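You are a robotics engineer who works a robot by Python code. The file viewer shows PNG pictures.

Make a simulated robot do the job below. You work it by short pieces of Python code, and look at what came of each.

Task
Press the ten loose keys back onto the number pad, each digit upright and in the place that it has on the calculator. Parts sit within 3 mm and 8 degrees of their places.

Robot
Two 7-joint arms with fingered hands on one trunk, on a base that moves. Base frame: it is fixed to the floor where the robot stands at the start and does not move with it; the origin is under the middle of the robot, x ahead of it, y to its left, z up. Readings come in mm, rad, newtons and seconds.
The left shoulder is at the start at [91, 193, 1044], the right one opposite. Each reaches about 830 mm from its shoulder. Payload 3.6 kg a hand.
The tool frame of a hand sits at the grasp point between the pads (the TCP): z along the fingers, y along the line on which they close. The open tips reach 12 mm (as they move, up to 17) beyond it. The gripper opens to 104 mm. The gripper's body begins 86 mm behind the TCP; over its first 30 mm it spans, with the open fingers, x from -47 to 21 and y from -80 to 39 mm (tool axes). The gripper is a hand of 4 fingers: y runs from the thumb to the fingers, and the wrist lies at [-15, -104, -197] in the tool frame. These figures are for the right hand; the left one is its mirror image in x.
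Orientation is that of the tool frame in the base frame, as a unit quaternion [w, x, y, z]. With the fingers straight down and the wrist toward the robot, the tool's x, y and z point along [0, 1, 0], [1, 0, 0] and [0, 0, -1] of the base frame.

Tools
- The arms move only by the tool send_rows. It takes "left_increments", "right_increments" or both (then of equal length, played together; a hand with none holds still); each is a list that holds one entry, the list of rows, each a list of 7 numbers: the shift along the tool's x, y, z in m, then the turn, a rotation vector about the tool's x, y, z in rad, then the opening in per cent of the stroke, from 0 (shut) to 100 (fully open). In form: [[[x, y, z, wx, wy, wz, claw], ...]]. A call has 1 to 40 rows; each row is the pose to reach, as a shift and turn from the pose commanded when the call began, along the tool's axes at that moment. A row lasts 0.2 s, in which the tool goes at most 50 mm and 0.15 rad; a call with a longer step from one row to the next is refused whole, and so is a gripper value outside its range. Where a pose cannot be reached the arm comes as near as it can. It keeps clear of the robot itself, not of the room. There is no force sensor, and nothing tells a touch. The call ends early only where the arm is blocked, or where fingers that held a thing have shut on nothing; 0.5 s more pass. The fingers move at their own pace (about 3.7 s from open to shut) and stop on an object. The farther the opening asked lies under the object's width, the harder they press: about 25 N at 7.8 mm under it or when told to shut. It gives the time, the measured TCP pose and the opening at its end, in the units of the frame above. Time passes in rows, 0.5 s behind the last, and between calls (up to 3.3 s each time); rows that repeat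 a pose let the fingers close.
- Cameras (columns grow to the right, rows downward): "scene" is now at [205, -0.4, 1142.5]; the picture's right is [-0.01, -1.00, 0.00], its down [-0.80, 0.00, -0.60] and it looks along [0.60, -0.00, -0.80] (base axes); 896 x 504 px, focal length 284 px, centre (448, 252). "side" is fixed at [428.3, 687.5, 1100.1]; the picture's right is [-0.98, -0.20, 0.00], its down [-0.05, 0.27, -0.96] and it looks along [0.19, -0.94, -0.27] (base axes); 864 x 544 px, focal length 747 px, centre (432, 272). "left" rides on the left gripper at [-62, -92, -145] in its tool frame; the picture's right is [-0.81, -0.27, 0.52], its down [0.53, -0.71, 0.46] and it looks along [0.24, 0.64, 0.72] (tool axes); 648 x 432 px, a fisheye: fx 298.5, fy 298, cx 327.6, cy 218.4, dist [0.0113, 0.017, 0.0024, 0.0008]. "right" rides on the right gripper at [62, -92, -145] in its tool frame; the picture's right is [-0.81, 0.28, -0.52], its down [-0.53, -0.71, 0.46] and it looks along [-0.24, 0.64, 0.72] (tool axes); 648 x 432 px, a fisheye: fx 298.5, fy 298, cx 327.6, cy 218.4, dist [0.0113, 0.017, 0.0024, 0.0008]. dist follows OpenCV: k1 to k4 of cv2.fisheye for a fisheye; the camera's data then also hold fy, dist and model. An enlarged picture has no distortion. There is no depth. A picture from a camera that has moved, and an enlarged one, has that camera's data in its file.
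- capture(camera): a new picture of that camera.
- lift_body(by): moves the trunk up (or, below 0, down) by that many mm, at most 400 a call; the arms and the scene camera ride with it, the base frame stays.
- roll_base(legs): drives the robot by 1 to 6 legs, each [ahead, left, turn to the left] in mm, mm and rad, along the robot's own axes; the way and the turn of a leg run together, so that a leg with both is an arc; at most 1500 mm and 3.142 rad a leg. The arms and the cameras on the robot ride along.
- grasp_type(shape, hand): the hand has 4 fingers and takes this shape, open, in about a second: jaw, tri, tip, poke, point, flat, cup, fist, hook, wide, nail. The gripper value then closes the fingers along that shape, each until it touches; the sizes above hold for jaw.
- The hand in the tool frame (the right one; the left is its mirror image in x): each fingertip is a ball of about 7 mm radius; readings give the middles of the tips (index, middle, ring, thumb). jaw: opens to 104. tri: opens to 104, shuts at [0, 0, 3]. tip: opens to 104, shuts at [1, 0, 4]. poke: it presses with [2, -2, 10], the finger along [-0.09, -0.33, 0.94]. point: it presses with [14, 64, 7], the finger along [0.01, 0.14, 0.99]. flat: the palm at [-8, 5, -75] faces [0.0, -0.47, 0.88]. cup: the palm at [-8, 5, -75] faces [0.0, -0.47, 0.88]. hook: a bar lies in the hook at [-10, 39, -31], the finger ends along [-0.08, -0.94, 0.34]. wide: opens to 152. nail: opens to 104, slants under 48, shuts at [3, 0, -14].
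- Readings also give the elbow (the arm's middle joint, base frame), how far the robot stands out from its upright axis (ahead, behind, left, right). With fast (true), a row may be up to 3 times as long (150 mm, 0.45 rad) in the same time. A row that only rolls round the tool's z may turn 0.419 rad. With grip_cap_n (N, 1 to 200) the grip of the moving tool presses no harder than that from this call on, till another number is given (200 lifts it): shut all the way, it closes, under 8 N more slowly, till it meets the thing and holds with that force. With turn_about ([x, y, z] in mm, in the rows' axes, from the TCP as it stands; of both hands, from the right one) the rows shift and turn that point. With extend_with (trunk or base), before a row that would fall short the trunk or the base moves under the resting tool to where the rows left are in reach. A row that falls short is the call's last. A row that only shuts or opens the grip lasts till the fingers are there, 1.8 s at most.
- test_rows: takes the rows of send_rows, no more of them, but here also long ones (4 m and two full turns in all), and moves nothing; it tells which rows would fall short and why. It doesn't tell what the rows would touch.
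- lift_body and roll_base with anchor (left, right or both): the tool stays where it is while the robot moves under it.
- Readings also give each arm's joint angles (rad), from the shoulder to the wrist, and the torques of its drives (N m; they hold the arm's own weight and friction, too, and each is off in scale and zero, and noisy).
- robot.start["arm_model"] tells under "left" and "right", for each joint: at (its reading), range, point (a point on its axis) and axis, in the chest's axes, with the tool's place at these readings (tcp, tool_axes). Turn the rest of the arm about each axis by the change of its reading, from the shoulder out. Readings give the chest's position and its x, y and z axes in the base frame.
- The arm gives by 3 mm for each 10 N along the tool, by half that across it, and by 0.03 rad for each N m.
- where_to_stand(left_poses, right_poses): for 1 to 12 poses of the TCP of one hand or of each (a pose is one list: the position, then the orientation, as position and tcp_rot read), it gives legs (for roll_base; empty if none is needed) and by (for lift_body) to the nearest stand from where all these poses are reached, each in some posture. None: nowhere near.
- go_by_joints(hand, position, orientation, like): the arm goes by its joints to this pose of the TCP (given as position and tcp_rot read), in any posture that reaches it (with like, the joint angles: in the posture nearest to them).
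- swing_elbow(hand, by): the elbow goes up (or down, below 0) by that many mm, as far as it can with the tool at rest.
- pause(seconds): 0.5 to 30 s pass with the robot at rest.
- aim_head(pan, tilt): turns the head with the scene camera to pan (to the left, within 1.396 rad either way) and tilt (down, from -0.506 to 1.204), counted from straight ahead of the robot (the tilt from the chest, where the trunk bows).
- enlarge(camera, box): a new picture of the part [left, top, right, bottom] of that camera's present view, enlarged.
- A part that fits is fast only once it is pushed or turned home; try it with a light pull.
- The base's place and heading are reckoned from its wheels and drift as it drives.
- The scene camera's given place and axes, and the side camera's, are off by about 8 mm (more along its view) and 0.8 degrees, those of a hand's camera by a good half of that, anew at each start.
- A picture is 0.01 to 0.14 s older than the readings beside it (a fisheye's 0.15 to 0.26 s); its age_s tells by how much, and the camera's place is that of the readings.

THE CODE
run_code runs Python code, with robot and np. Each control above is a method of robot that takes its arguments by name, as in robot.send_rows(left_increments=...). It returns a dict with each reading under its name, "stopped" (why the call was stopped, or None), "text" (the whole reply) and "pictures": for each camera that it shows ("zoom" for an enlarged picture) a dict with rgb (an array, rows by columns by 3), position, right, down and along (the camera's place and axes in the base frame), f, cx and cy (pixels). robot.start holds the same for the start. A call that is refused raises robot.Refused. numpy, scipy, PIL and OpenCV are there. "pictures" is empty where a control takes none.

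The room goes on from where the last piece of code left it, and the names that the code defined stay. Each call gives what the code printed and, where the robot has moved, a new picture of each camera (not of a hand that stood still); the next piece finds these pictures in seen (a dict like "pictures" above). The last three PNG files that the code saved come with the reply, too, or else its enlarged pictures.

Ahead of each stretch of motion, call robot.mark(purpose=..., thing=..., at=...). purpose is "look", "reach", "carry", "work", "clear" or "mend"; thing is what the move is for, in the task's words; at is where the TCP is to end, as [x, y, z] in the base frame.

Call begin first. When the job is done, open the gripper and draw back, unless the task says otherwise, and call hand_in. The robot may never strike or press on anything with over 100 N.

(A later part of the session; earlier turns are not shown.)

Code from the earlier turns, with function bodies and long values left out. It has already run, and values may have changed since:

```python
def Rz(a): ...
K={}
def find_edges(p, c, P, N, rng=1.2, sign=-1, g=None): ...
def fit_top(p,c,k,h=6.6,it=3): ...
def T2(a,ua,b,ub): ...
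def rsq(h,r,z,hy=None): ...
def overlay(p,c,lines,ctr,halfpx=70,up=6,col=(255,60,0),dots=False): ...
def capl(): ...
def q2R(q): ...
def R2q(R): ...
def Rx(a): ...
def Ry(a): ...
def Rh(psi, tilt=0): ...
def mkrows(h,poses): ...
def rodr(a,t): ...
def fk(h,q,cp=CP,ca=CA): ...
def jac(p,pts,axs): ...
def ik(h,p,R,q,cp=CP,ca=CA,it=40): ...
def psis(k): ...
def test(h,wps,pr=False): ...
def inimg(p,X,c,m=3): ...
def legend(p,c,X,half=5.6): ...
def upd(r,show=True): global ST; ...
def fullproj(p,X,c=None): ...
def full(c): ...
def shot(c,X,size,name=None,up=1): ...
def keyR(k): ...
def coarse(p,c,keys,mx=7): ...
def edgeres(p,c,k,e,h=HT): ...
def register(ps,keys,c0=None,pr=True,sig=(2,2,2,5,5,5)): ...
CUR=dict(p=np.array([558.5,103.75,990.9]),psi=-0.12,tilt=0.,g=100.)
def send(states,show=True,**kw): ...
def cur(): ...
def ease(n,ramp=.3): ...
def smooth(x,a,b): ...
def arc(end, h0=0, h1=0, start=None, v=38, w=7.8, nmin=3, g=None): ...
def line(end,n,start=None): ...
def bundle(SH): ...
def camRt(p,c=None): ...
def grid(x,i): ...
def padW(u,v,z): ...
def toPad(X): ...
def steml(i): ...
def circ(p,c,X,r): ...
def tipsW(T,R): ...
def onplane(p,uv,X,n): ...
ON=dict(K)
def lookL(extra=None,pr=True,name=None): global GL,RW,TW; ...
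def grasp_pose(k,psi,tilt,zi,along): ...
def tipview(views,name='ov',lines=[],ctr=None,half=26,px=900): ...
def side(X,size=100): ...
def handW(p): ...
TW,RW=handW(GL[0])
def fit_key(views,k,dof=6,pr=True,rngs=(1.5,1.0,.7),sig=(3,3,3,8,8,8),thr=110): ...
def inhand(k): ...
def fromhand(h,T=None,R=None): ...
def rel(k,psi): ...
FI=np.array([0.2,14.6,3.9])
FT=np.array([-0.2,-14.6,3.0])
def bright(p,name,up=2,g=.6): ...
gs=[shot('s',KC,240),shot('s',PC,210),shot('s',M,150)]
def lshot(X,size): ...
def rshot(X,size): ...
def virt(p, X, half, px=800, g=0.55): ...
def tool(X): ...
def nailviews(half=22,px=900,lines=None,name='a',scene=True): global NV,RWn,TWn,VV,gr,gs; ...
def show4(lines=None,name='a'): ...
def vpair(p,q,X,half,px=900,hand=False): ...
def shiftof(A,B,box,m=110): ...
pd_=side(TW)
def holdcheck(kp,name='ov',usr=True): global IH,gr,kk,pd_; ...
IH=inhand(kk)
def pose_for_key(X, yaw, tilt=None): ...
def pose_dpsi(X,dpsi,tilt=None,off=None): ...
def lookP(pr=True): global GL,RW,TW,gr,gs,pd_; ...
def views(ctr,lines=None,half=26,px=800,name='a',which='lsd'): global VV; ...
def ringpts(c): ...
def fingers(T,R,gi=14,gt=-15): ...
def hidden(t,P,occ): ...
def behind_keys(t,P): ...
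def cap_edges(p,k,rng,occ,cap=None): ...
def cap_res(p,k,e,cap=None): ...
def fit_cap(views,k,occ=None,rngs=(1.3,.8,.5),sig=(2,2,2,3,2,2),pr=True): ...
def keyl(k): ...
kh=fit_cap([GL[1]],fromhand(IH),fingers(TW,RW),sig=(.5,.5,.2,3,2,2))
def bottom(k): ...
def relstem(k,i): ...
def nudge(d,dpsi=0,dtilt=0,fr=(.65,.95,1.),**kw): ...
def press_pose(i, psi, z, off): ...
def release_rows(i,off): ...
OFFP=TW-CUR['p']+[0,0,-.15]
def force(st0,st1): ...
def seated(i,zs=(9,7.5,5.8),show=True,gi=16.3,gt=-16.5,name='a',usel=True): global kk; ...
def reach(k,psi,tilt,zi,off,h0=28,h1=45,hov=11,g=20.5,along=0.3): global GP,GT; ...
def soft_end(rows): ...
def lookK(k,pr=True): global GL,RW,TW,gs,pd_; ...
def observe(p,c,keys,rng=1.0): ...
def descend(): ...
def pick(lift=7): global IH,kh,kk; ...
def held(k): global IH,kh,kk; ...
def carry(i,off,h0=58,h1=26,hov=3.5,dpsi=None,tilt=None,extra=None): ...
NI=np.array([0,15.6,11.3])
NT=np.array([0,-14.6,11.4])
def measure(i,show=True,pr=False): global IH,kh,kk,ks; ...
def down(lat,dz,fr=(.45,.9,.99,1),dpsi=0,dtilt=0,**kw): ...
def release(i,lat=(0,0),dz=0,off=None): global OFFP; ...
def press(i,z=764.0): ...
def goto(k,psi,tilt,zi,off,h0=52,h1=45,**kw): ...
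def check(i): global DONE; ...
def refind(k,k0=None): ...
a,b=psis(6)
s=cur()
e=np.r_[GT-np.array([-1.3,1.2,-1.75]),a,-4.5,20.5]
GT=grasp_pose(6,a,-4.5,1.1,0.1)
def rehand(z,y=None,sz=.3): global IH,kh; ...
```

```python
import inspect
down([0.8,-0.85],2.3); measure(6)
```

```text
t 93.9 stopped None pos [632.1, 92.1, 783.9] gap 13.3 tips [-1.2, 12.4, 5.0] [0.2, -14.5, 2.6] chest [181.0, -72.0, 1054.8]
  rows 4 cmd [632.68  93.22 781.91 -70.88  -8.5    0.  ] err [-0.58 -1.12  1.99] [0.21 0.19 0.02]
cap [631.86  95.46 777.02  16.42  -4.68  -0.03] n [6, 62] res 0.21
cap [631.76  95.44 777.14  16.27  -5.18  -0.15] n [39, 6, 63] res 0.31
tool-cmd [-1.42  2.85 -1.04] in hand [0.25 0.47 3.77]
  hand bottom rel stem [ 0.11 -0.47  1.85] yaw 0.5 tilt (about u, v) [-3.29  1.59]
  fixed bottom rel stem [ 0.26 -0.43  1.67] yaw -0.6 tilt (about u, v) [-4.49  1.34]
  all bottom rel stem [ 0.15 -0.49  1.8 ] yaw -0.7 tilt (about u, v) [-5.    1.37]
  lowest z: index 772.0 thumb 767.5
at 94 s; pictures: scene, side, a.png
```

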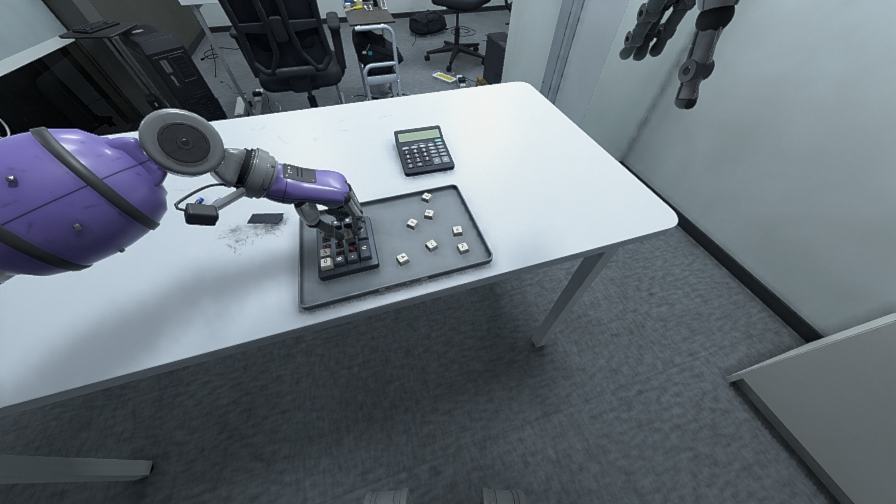

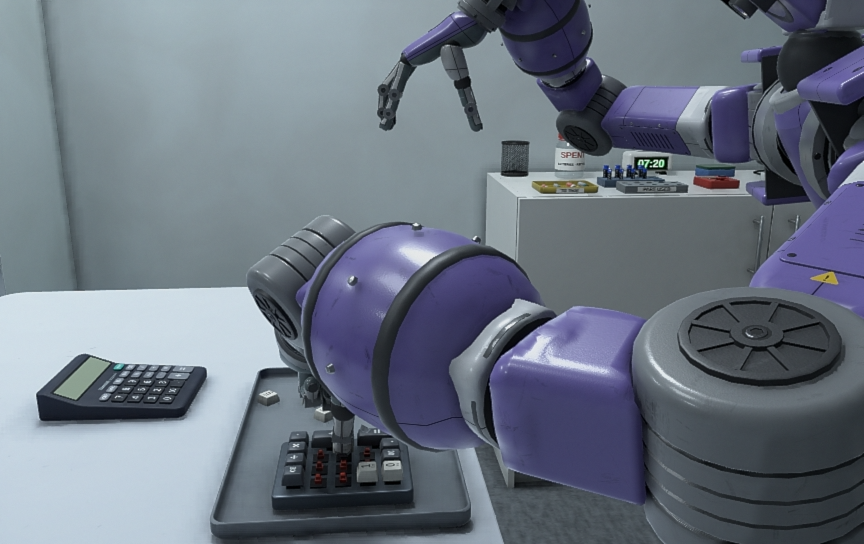

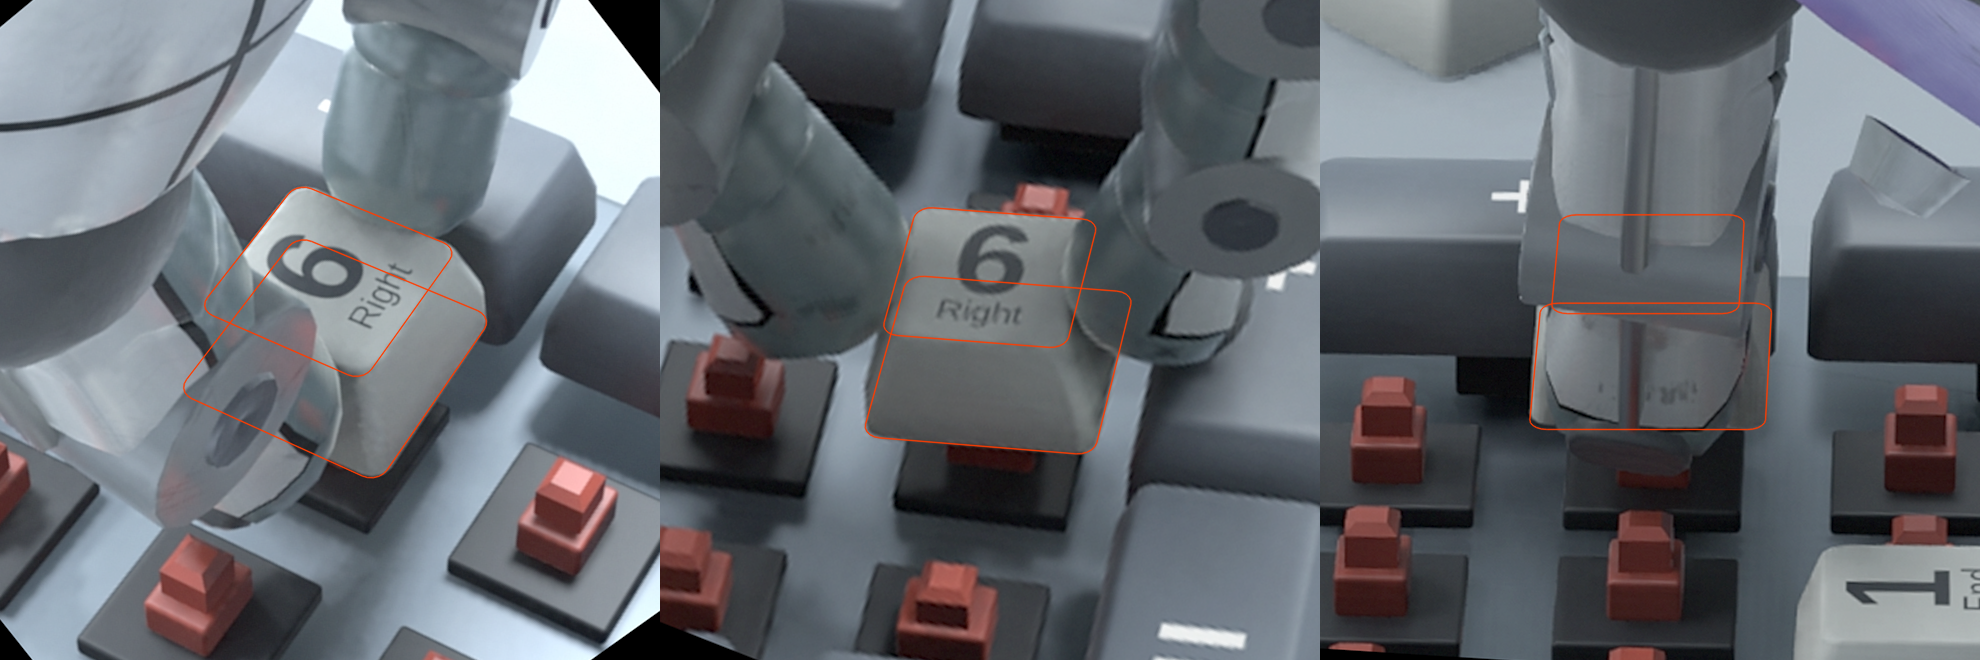

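```python
release(6,(-0.15,0.35),0.4)
```

```text
t 96.8 stopped None pos [625.6, 107.0, 793.7] gap 19.0 tips [-0.2, 15.7, 4.2] [0.3, -17.1, 3.6] chest [181.0, -71.9, 1055.1]
  rows 11 cmd [627.39 106.97 792.27 -70.88   8.    17.5 ] err [-1.79  0.03  1.43] [0.21 0.3  0.18]
key 6 score 92 bottom rel stem [ 0.07 -0.19 -2.68] top z 772.69 yaw -0.9 tilt [0.36 0.18] tool-cmd [-1.22  2.46 -0.12]
at 97 s; pictures: scene, left, side, a.png
```

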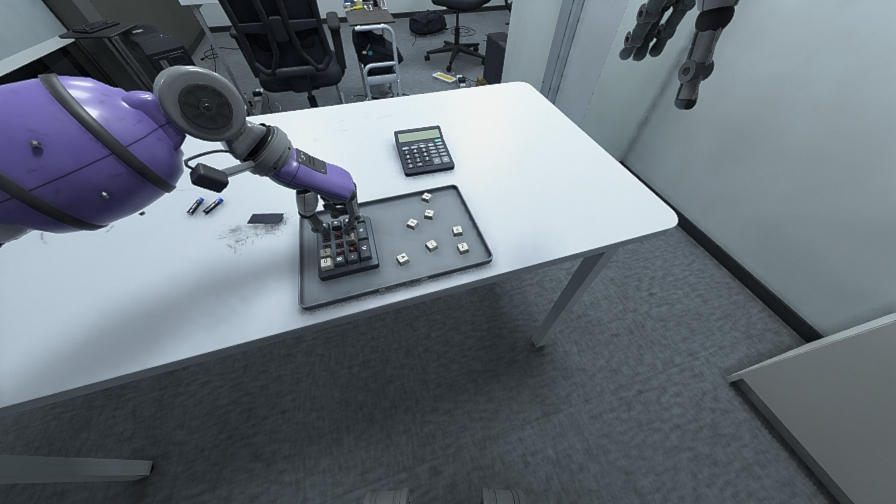

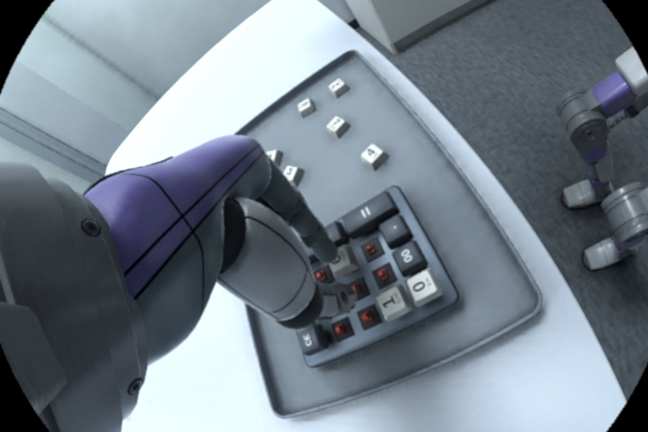

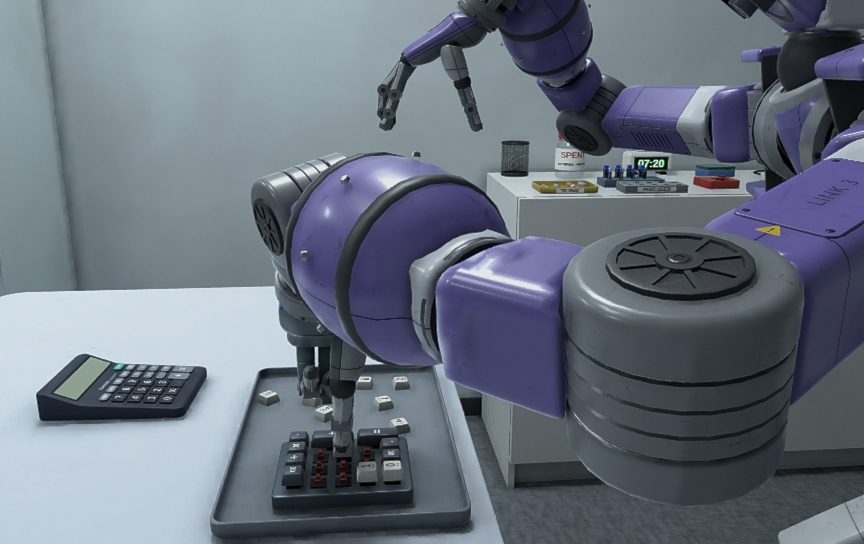

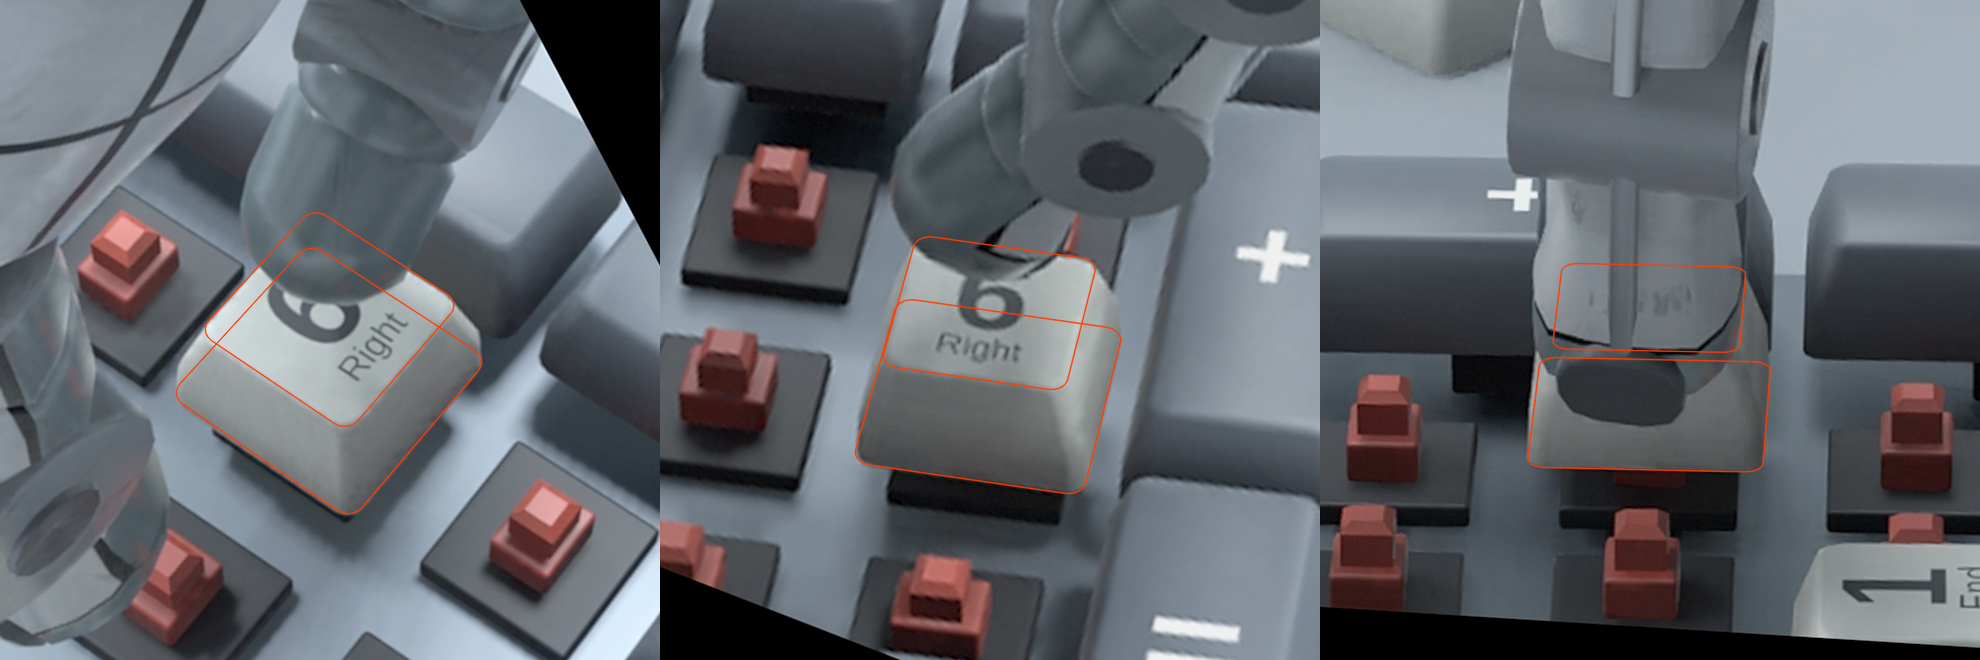

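```python
print(press(6))
print(NI,NT,OFFP)
```

```text
t 98.0 stopped None pos [626.6, 105.3, 784.9] gap 19.3 tips [0.3, 14.1, 2.5] [0.3, -17.1, 3.6] chest [180.6, -72.3, 1055.2]
  rows 5 cmd [627.39 106.97 778.77 -70.88   8.    17.5 ] err [-0.79 -1.67  6.13] [-0.3  -0.12  0.03]
force [ 2.05 -2.55  8.45]
key 6 score 77 bottom rel stem [ 0.01  0.06 -5.86] top z 769.52 yaw -0.6 tilt [-0.11 -0.86] tool-cmd [-0.25  1.49  3.43]
thumb lowest 773.1
True
[ 0.  15.6 11.3] [  0.  -14.6  11.4] [-1.36  3.18 -0.94]
at 98 s; pictures: scene, left, side, p.png
```

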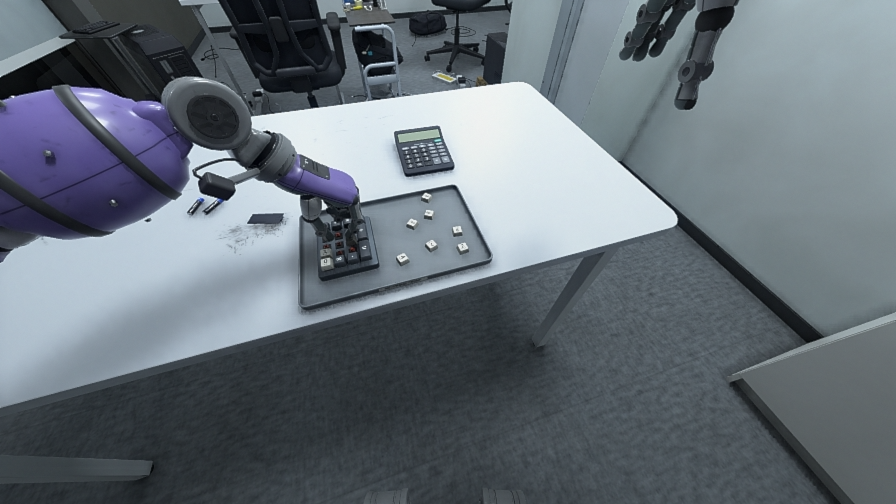

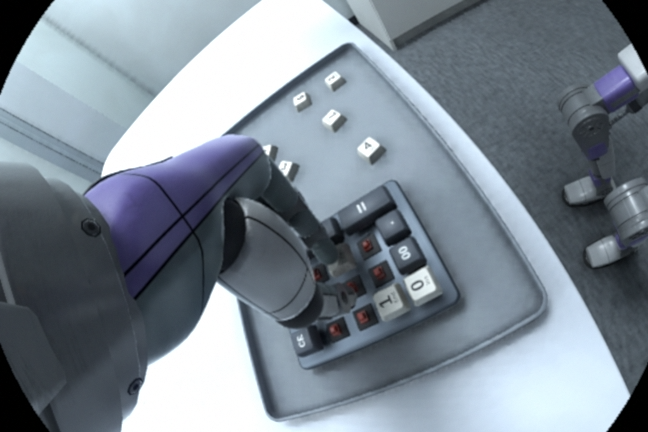

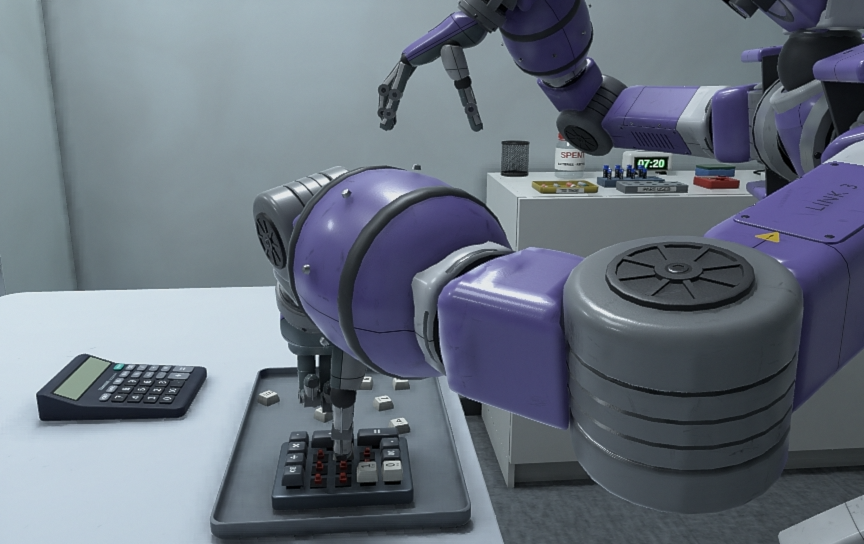

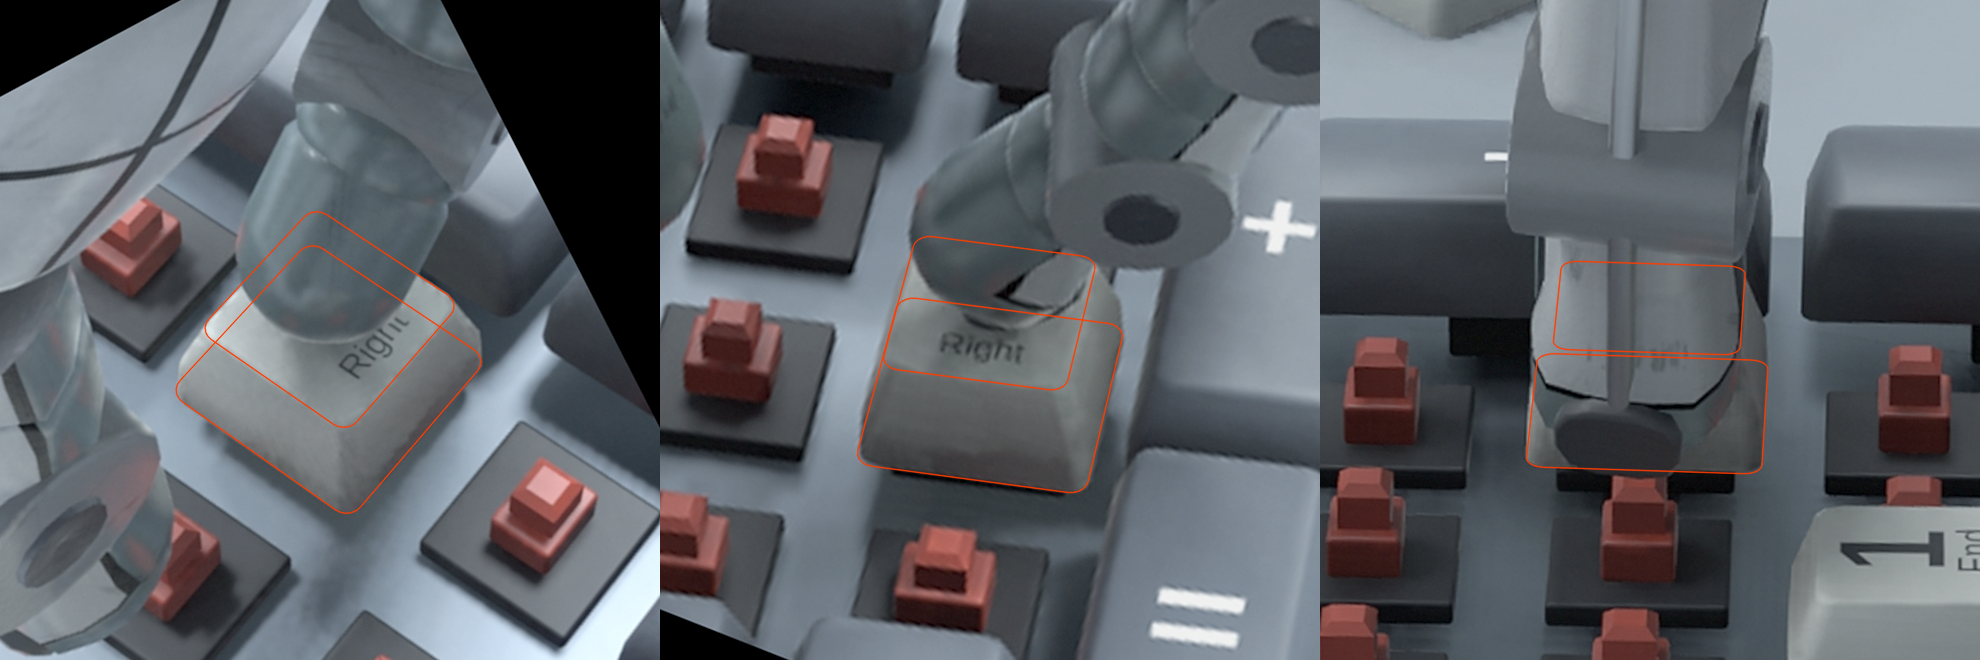

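```python
print(FI,FT,psis(3))
goto(3,psis(3)[0],0.2,0.3,np.array([-1.2,1.9,-1.5]))
check(6)
views(K[3][:3]-[0,0,0],keyl(K[3]),px=660,half=34)
```

```text
[ 0.2 14.6  3.9] [ -0.2 -14.6   3. ] (np.float64(-28.527554489622446), np.float64(106.985595990613))
12 rows, lowest over the pad 804.2455395932778 every row is in reach
t 100.5 stopped None pos [686.8, -10.9, 768.2] gap 21.4 tips [0.4, 17.7, 4.9] [-0.6, -19.5, 2.9] chest [181.1, -72.0, 1054.8]
  rows 12 cmd [687.49  -9.82 768.42 -28.53   0.2   20.5 ] err [-0.69 -1.08 -0.22] [ 0.24  0.16 -0.04]
tool minus cmd [-1.77  2.13 -1.36] rot [0.09 0.18 0.15]
closed tips rel key [14.28  0.17 11.39] [-14.92  -0.31  12.5 ]
cap [631.62  94.97 771.45  16.08  -0.28   0.17] n [84, 99] res 0.40
key 6 rests at [ 0.07 -0.12 -3.92] top z 771.45 yaw -0.9
at 101 s; pictures: scene, left, side, a.png
```

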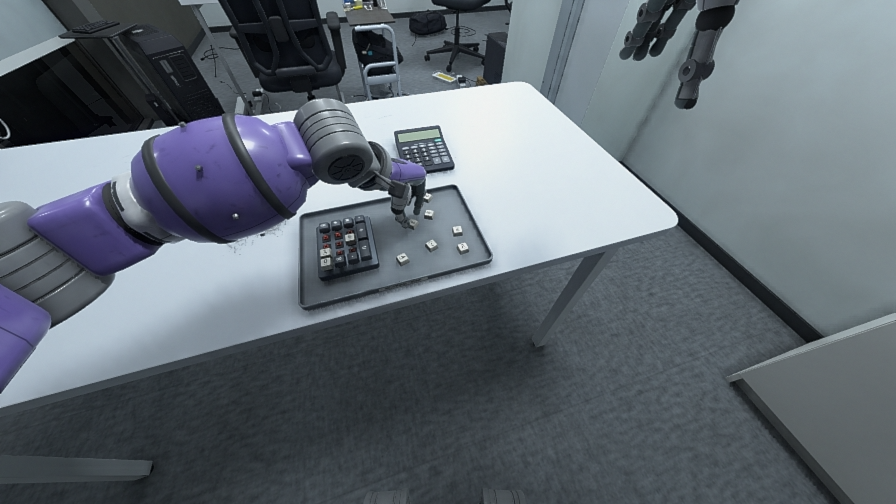

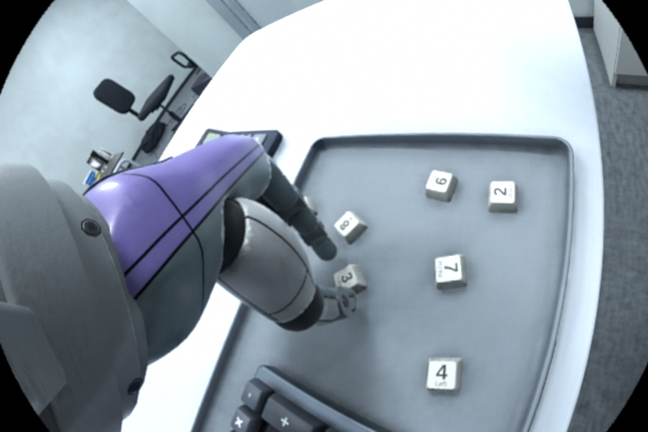

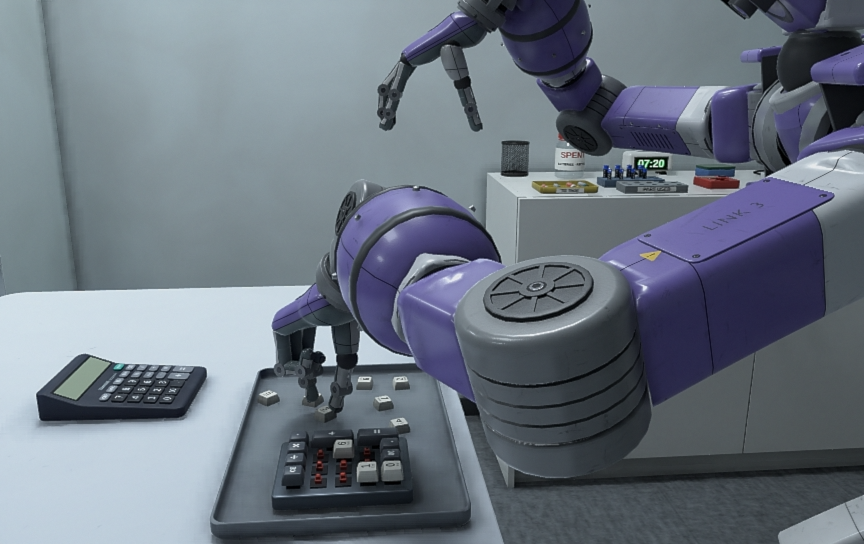

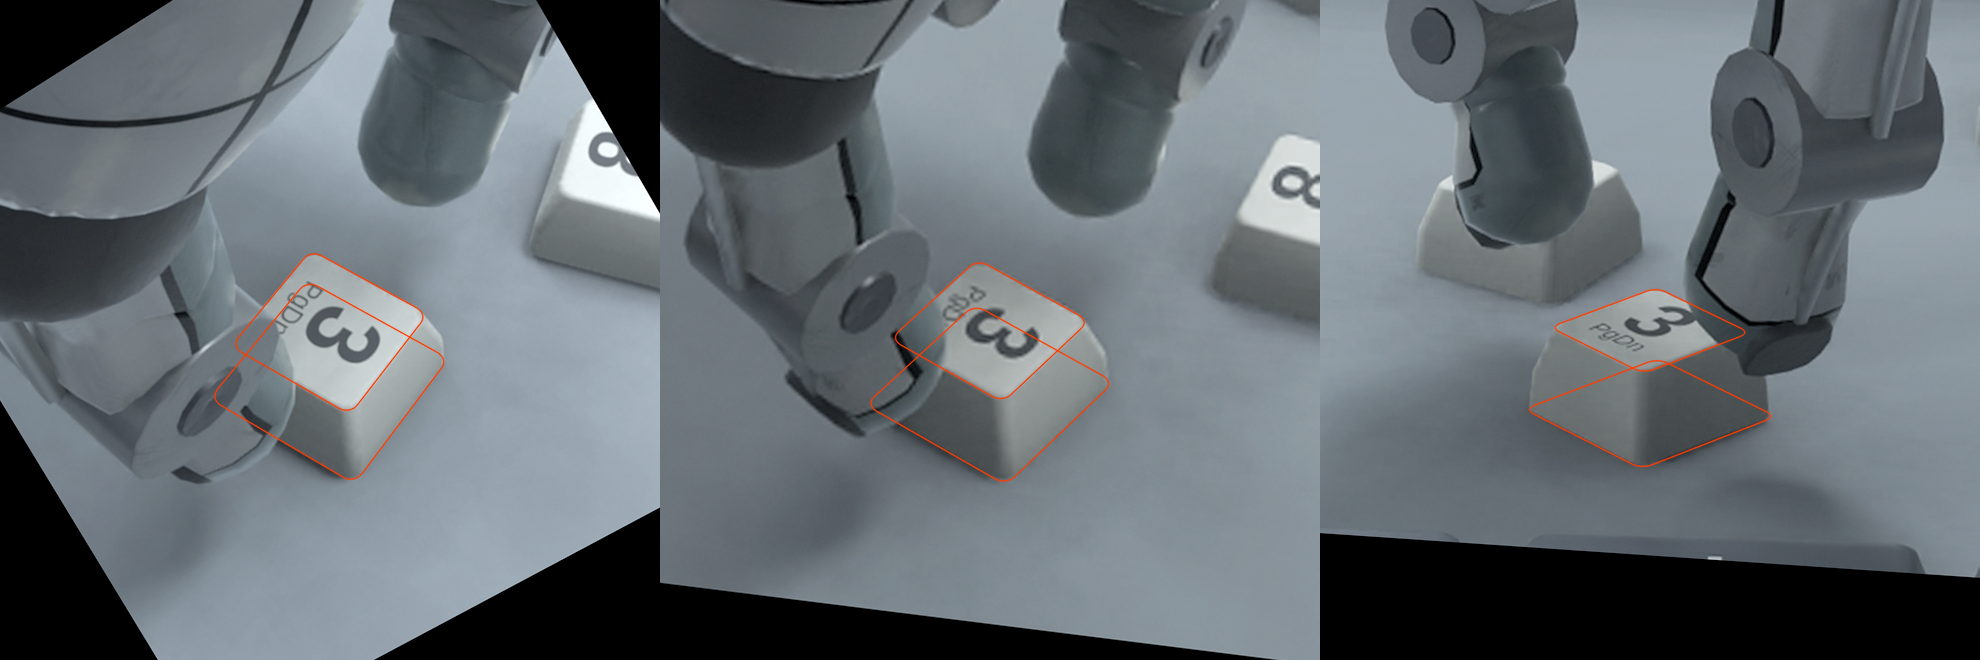

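```python
descend(); lookK(3,False); rel(K[3],CUR['psi']); print(GT-TW)
views(K[3][:3]-[0,0,3],keyl(K[3]),px=660,half=30)
```

```text
t 101.7 stopped None pos [686.0, -11.0, 756.7] gap 21.4 tips [0.4, 17.7, 4.9] [-0.6, -19.5, 2.9] chest [181.1, -72.0, 1054.8]
  rows 5 cmd [688.05 -10.05 757.27 -28.53   0.2   20.5 ] err [-2.05 -0.95 -0.57] [ 0.24  0.16 -0.04]
tool minus cmd [-0.95  1.69 -1.57] rot [0.1  0.09 0.04]
closed tips rel key [15.81  0.21  0.06] [-13.38  -0.21   1.12]
[-0.81  0.44  0.21]
at 102 s; pictures: scene, left, side, a.png
```

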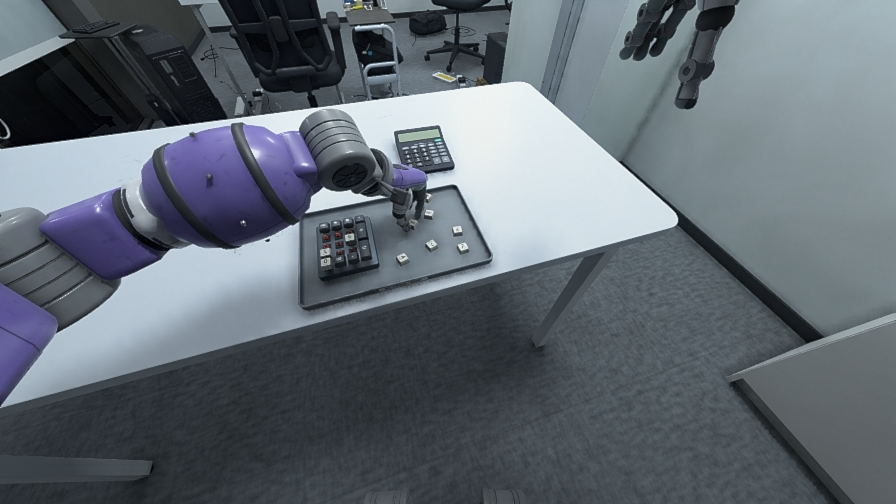

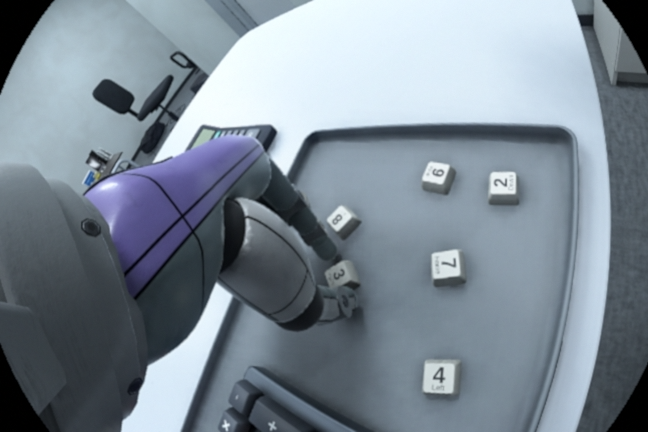

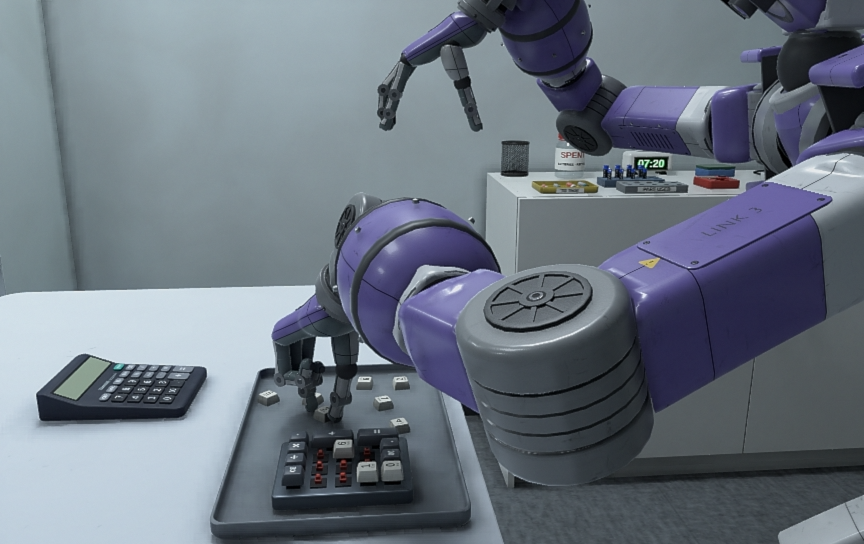

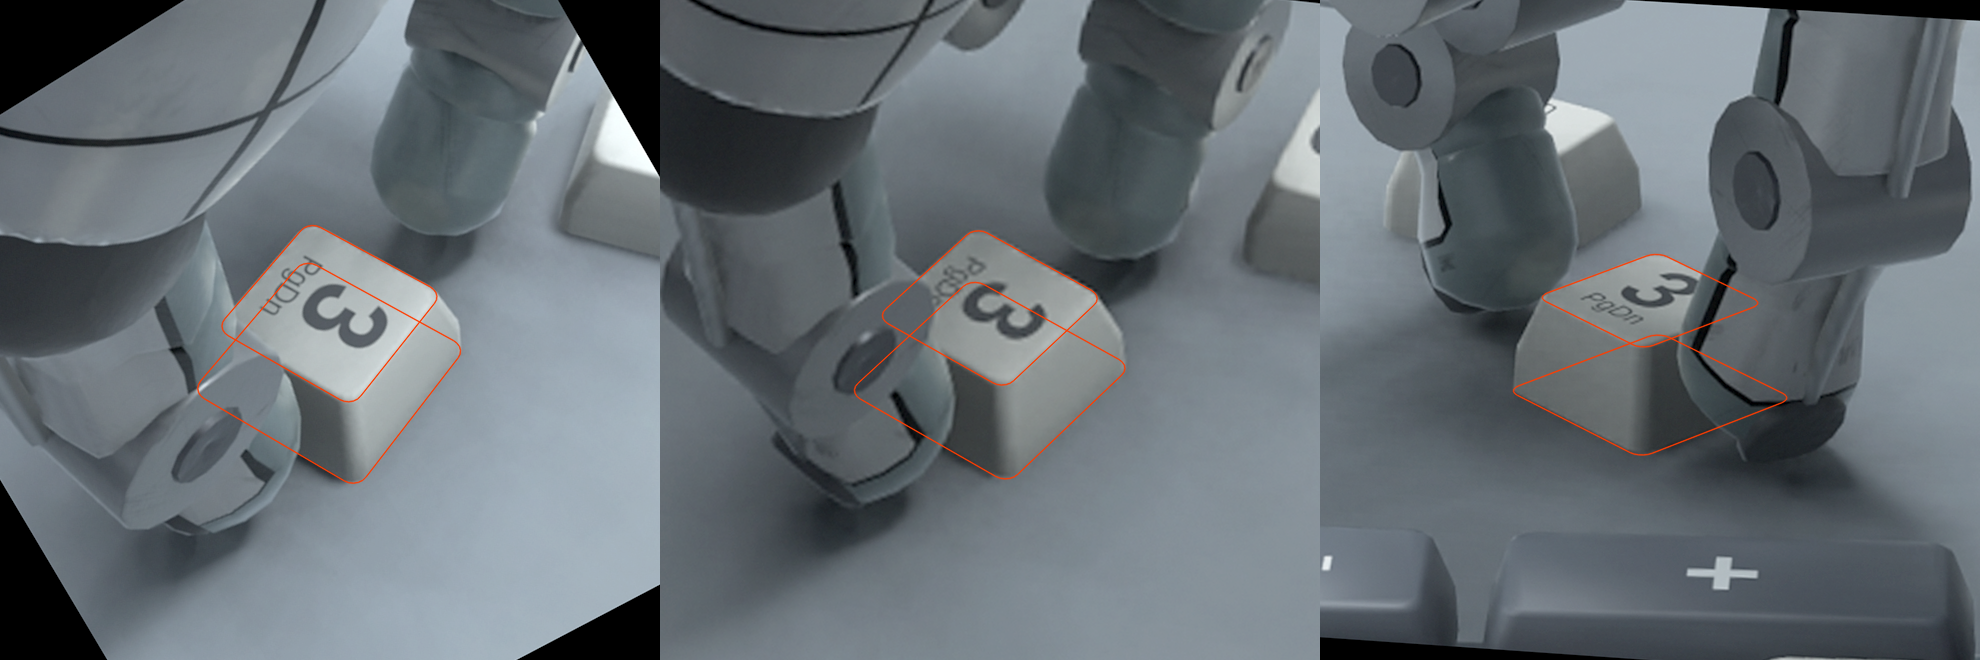

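```python
GT[2]-=0.05; pick()
```

```text
t 103.7 stopped None pos [685.8, -10.3, 765.1] gap 10.1 tips [-0.9, 11.7, 4.0] [-0.3, -15.7, 3.0] chest [181.1, -72.0, 1054.8]
  rows 7 cmd [687.24  -9.61 764.43 -28.53   0.2    0.  ] err [-1.44 -0.69  0.67] [ 0.24  0.16 -0.04]
tool minus cmd [-1.3   2.33 -3.07] rot [0.13 0.11 0.04]
planned in hand [-0.   -0.29  4.2 ]
score 72 key [ 684.2    -6.87  758.07 -120.27   -2.08   -2.1 ] in hand [-0.47 -1.7   3.3 ]
closed tips rel key [16.3   0.68 -0.7 ] [-12.9    0.26   0.38]
at 104 s; pictures: scene, left, side, a.png
```

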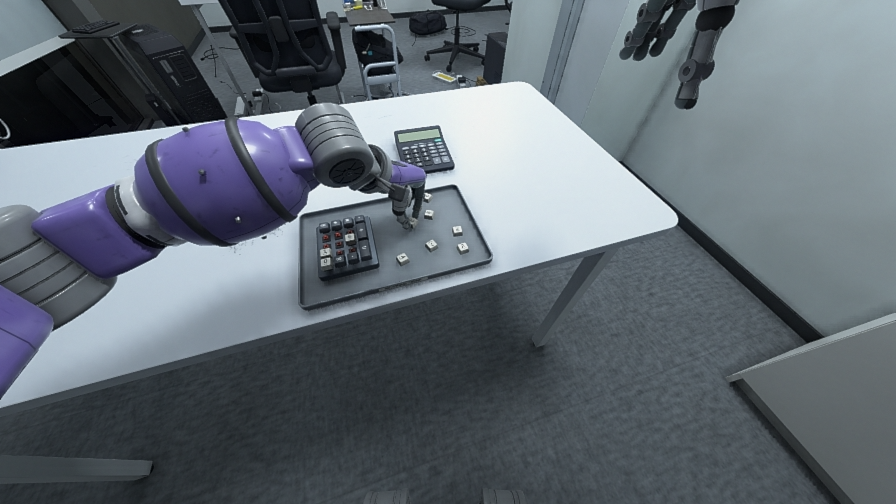

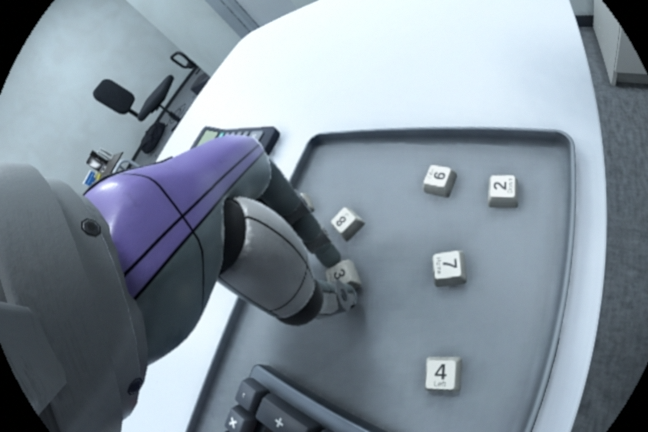

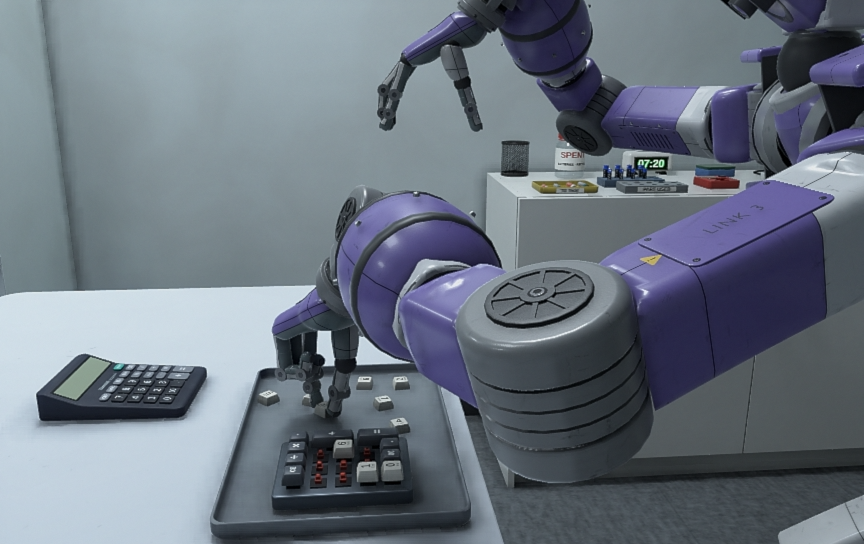

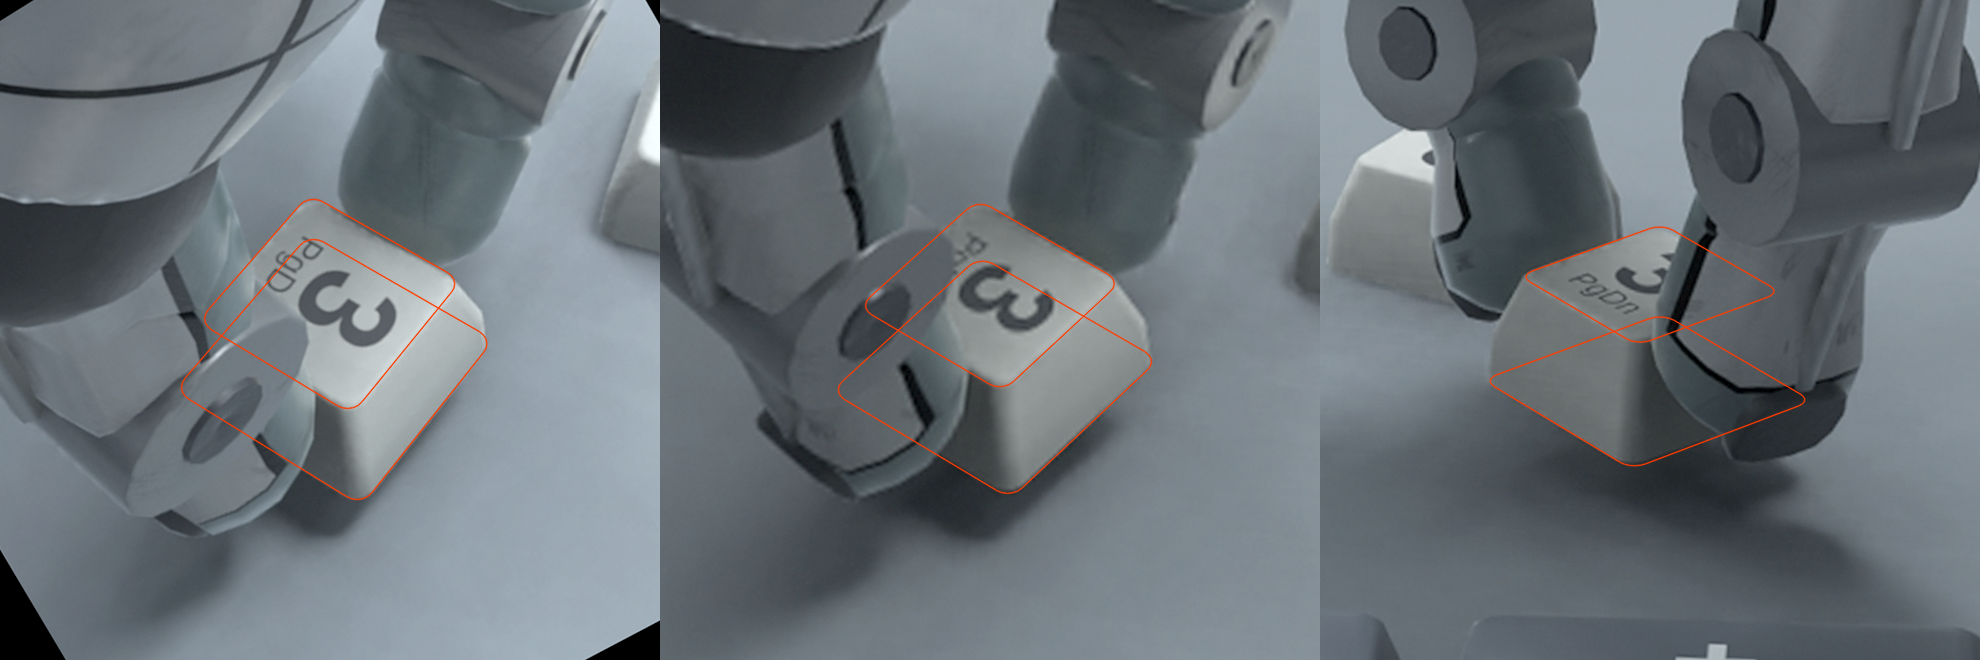

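```python
rehand(4.4)
carry(3,np.array([0.3,2.0,-1.5]),h0=58,h1=34,hov=5.5,tilt=7.0)
```

```text
in hand [-0.26 -1.55  4.09] [ 684.43   -6.75  757.28 -120.17   -2.57   -3.14] 28
24 rows, lowest over the pad 800.8576597656798 every row is in reach
t 109.5 stopped None pos [609.2, 89.7, 787.0] gap 10.1 tips [-0.9, 11.7, 4.0] [-0.3, -15.7, 3.0] chest [181.1, -72.0, 1054.7]
  rows 24 cmd [609.86  89.11 786.25 108.82   7.     0.  ] err [-0.66  0.59  0.75] [ 0.11  0.22 -0.38]
cap [611.42  89.82 780.8   16.95  -2.8   -0.33] n [14, 54] res 0.23
cap [610.85  89.67 781.42  17.    -2.12  -2.95] n [38, 12, 53] res 0.46
tool-cmd [ 0.08  2.54 -1.3 ] in hand [-0.1  -1.63  4.08]
  hand bottom rel stem [0.03 0.67 5.72] yaw -0.4 tilt (about u, v) [-1.95 -2.37]
  fixed bottom rel stem [0.28 0.44 5.44] yaw -0.0 tilt (about u, v) [-2.78  0.5 ]
  all bottom rel stem [0.14 0.45 6.06] yaw 0.0 tilt (about u, v) [-2.89 -2.2 ]
  lowest z: index 771.9 thumb 775.3
at 110 s; pictures: scene, left, side, a.png
```

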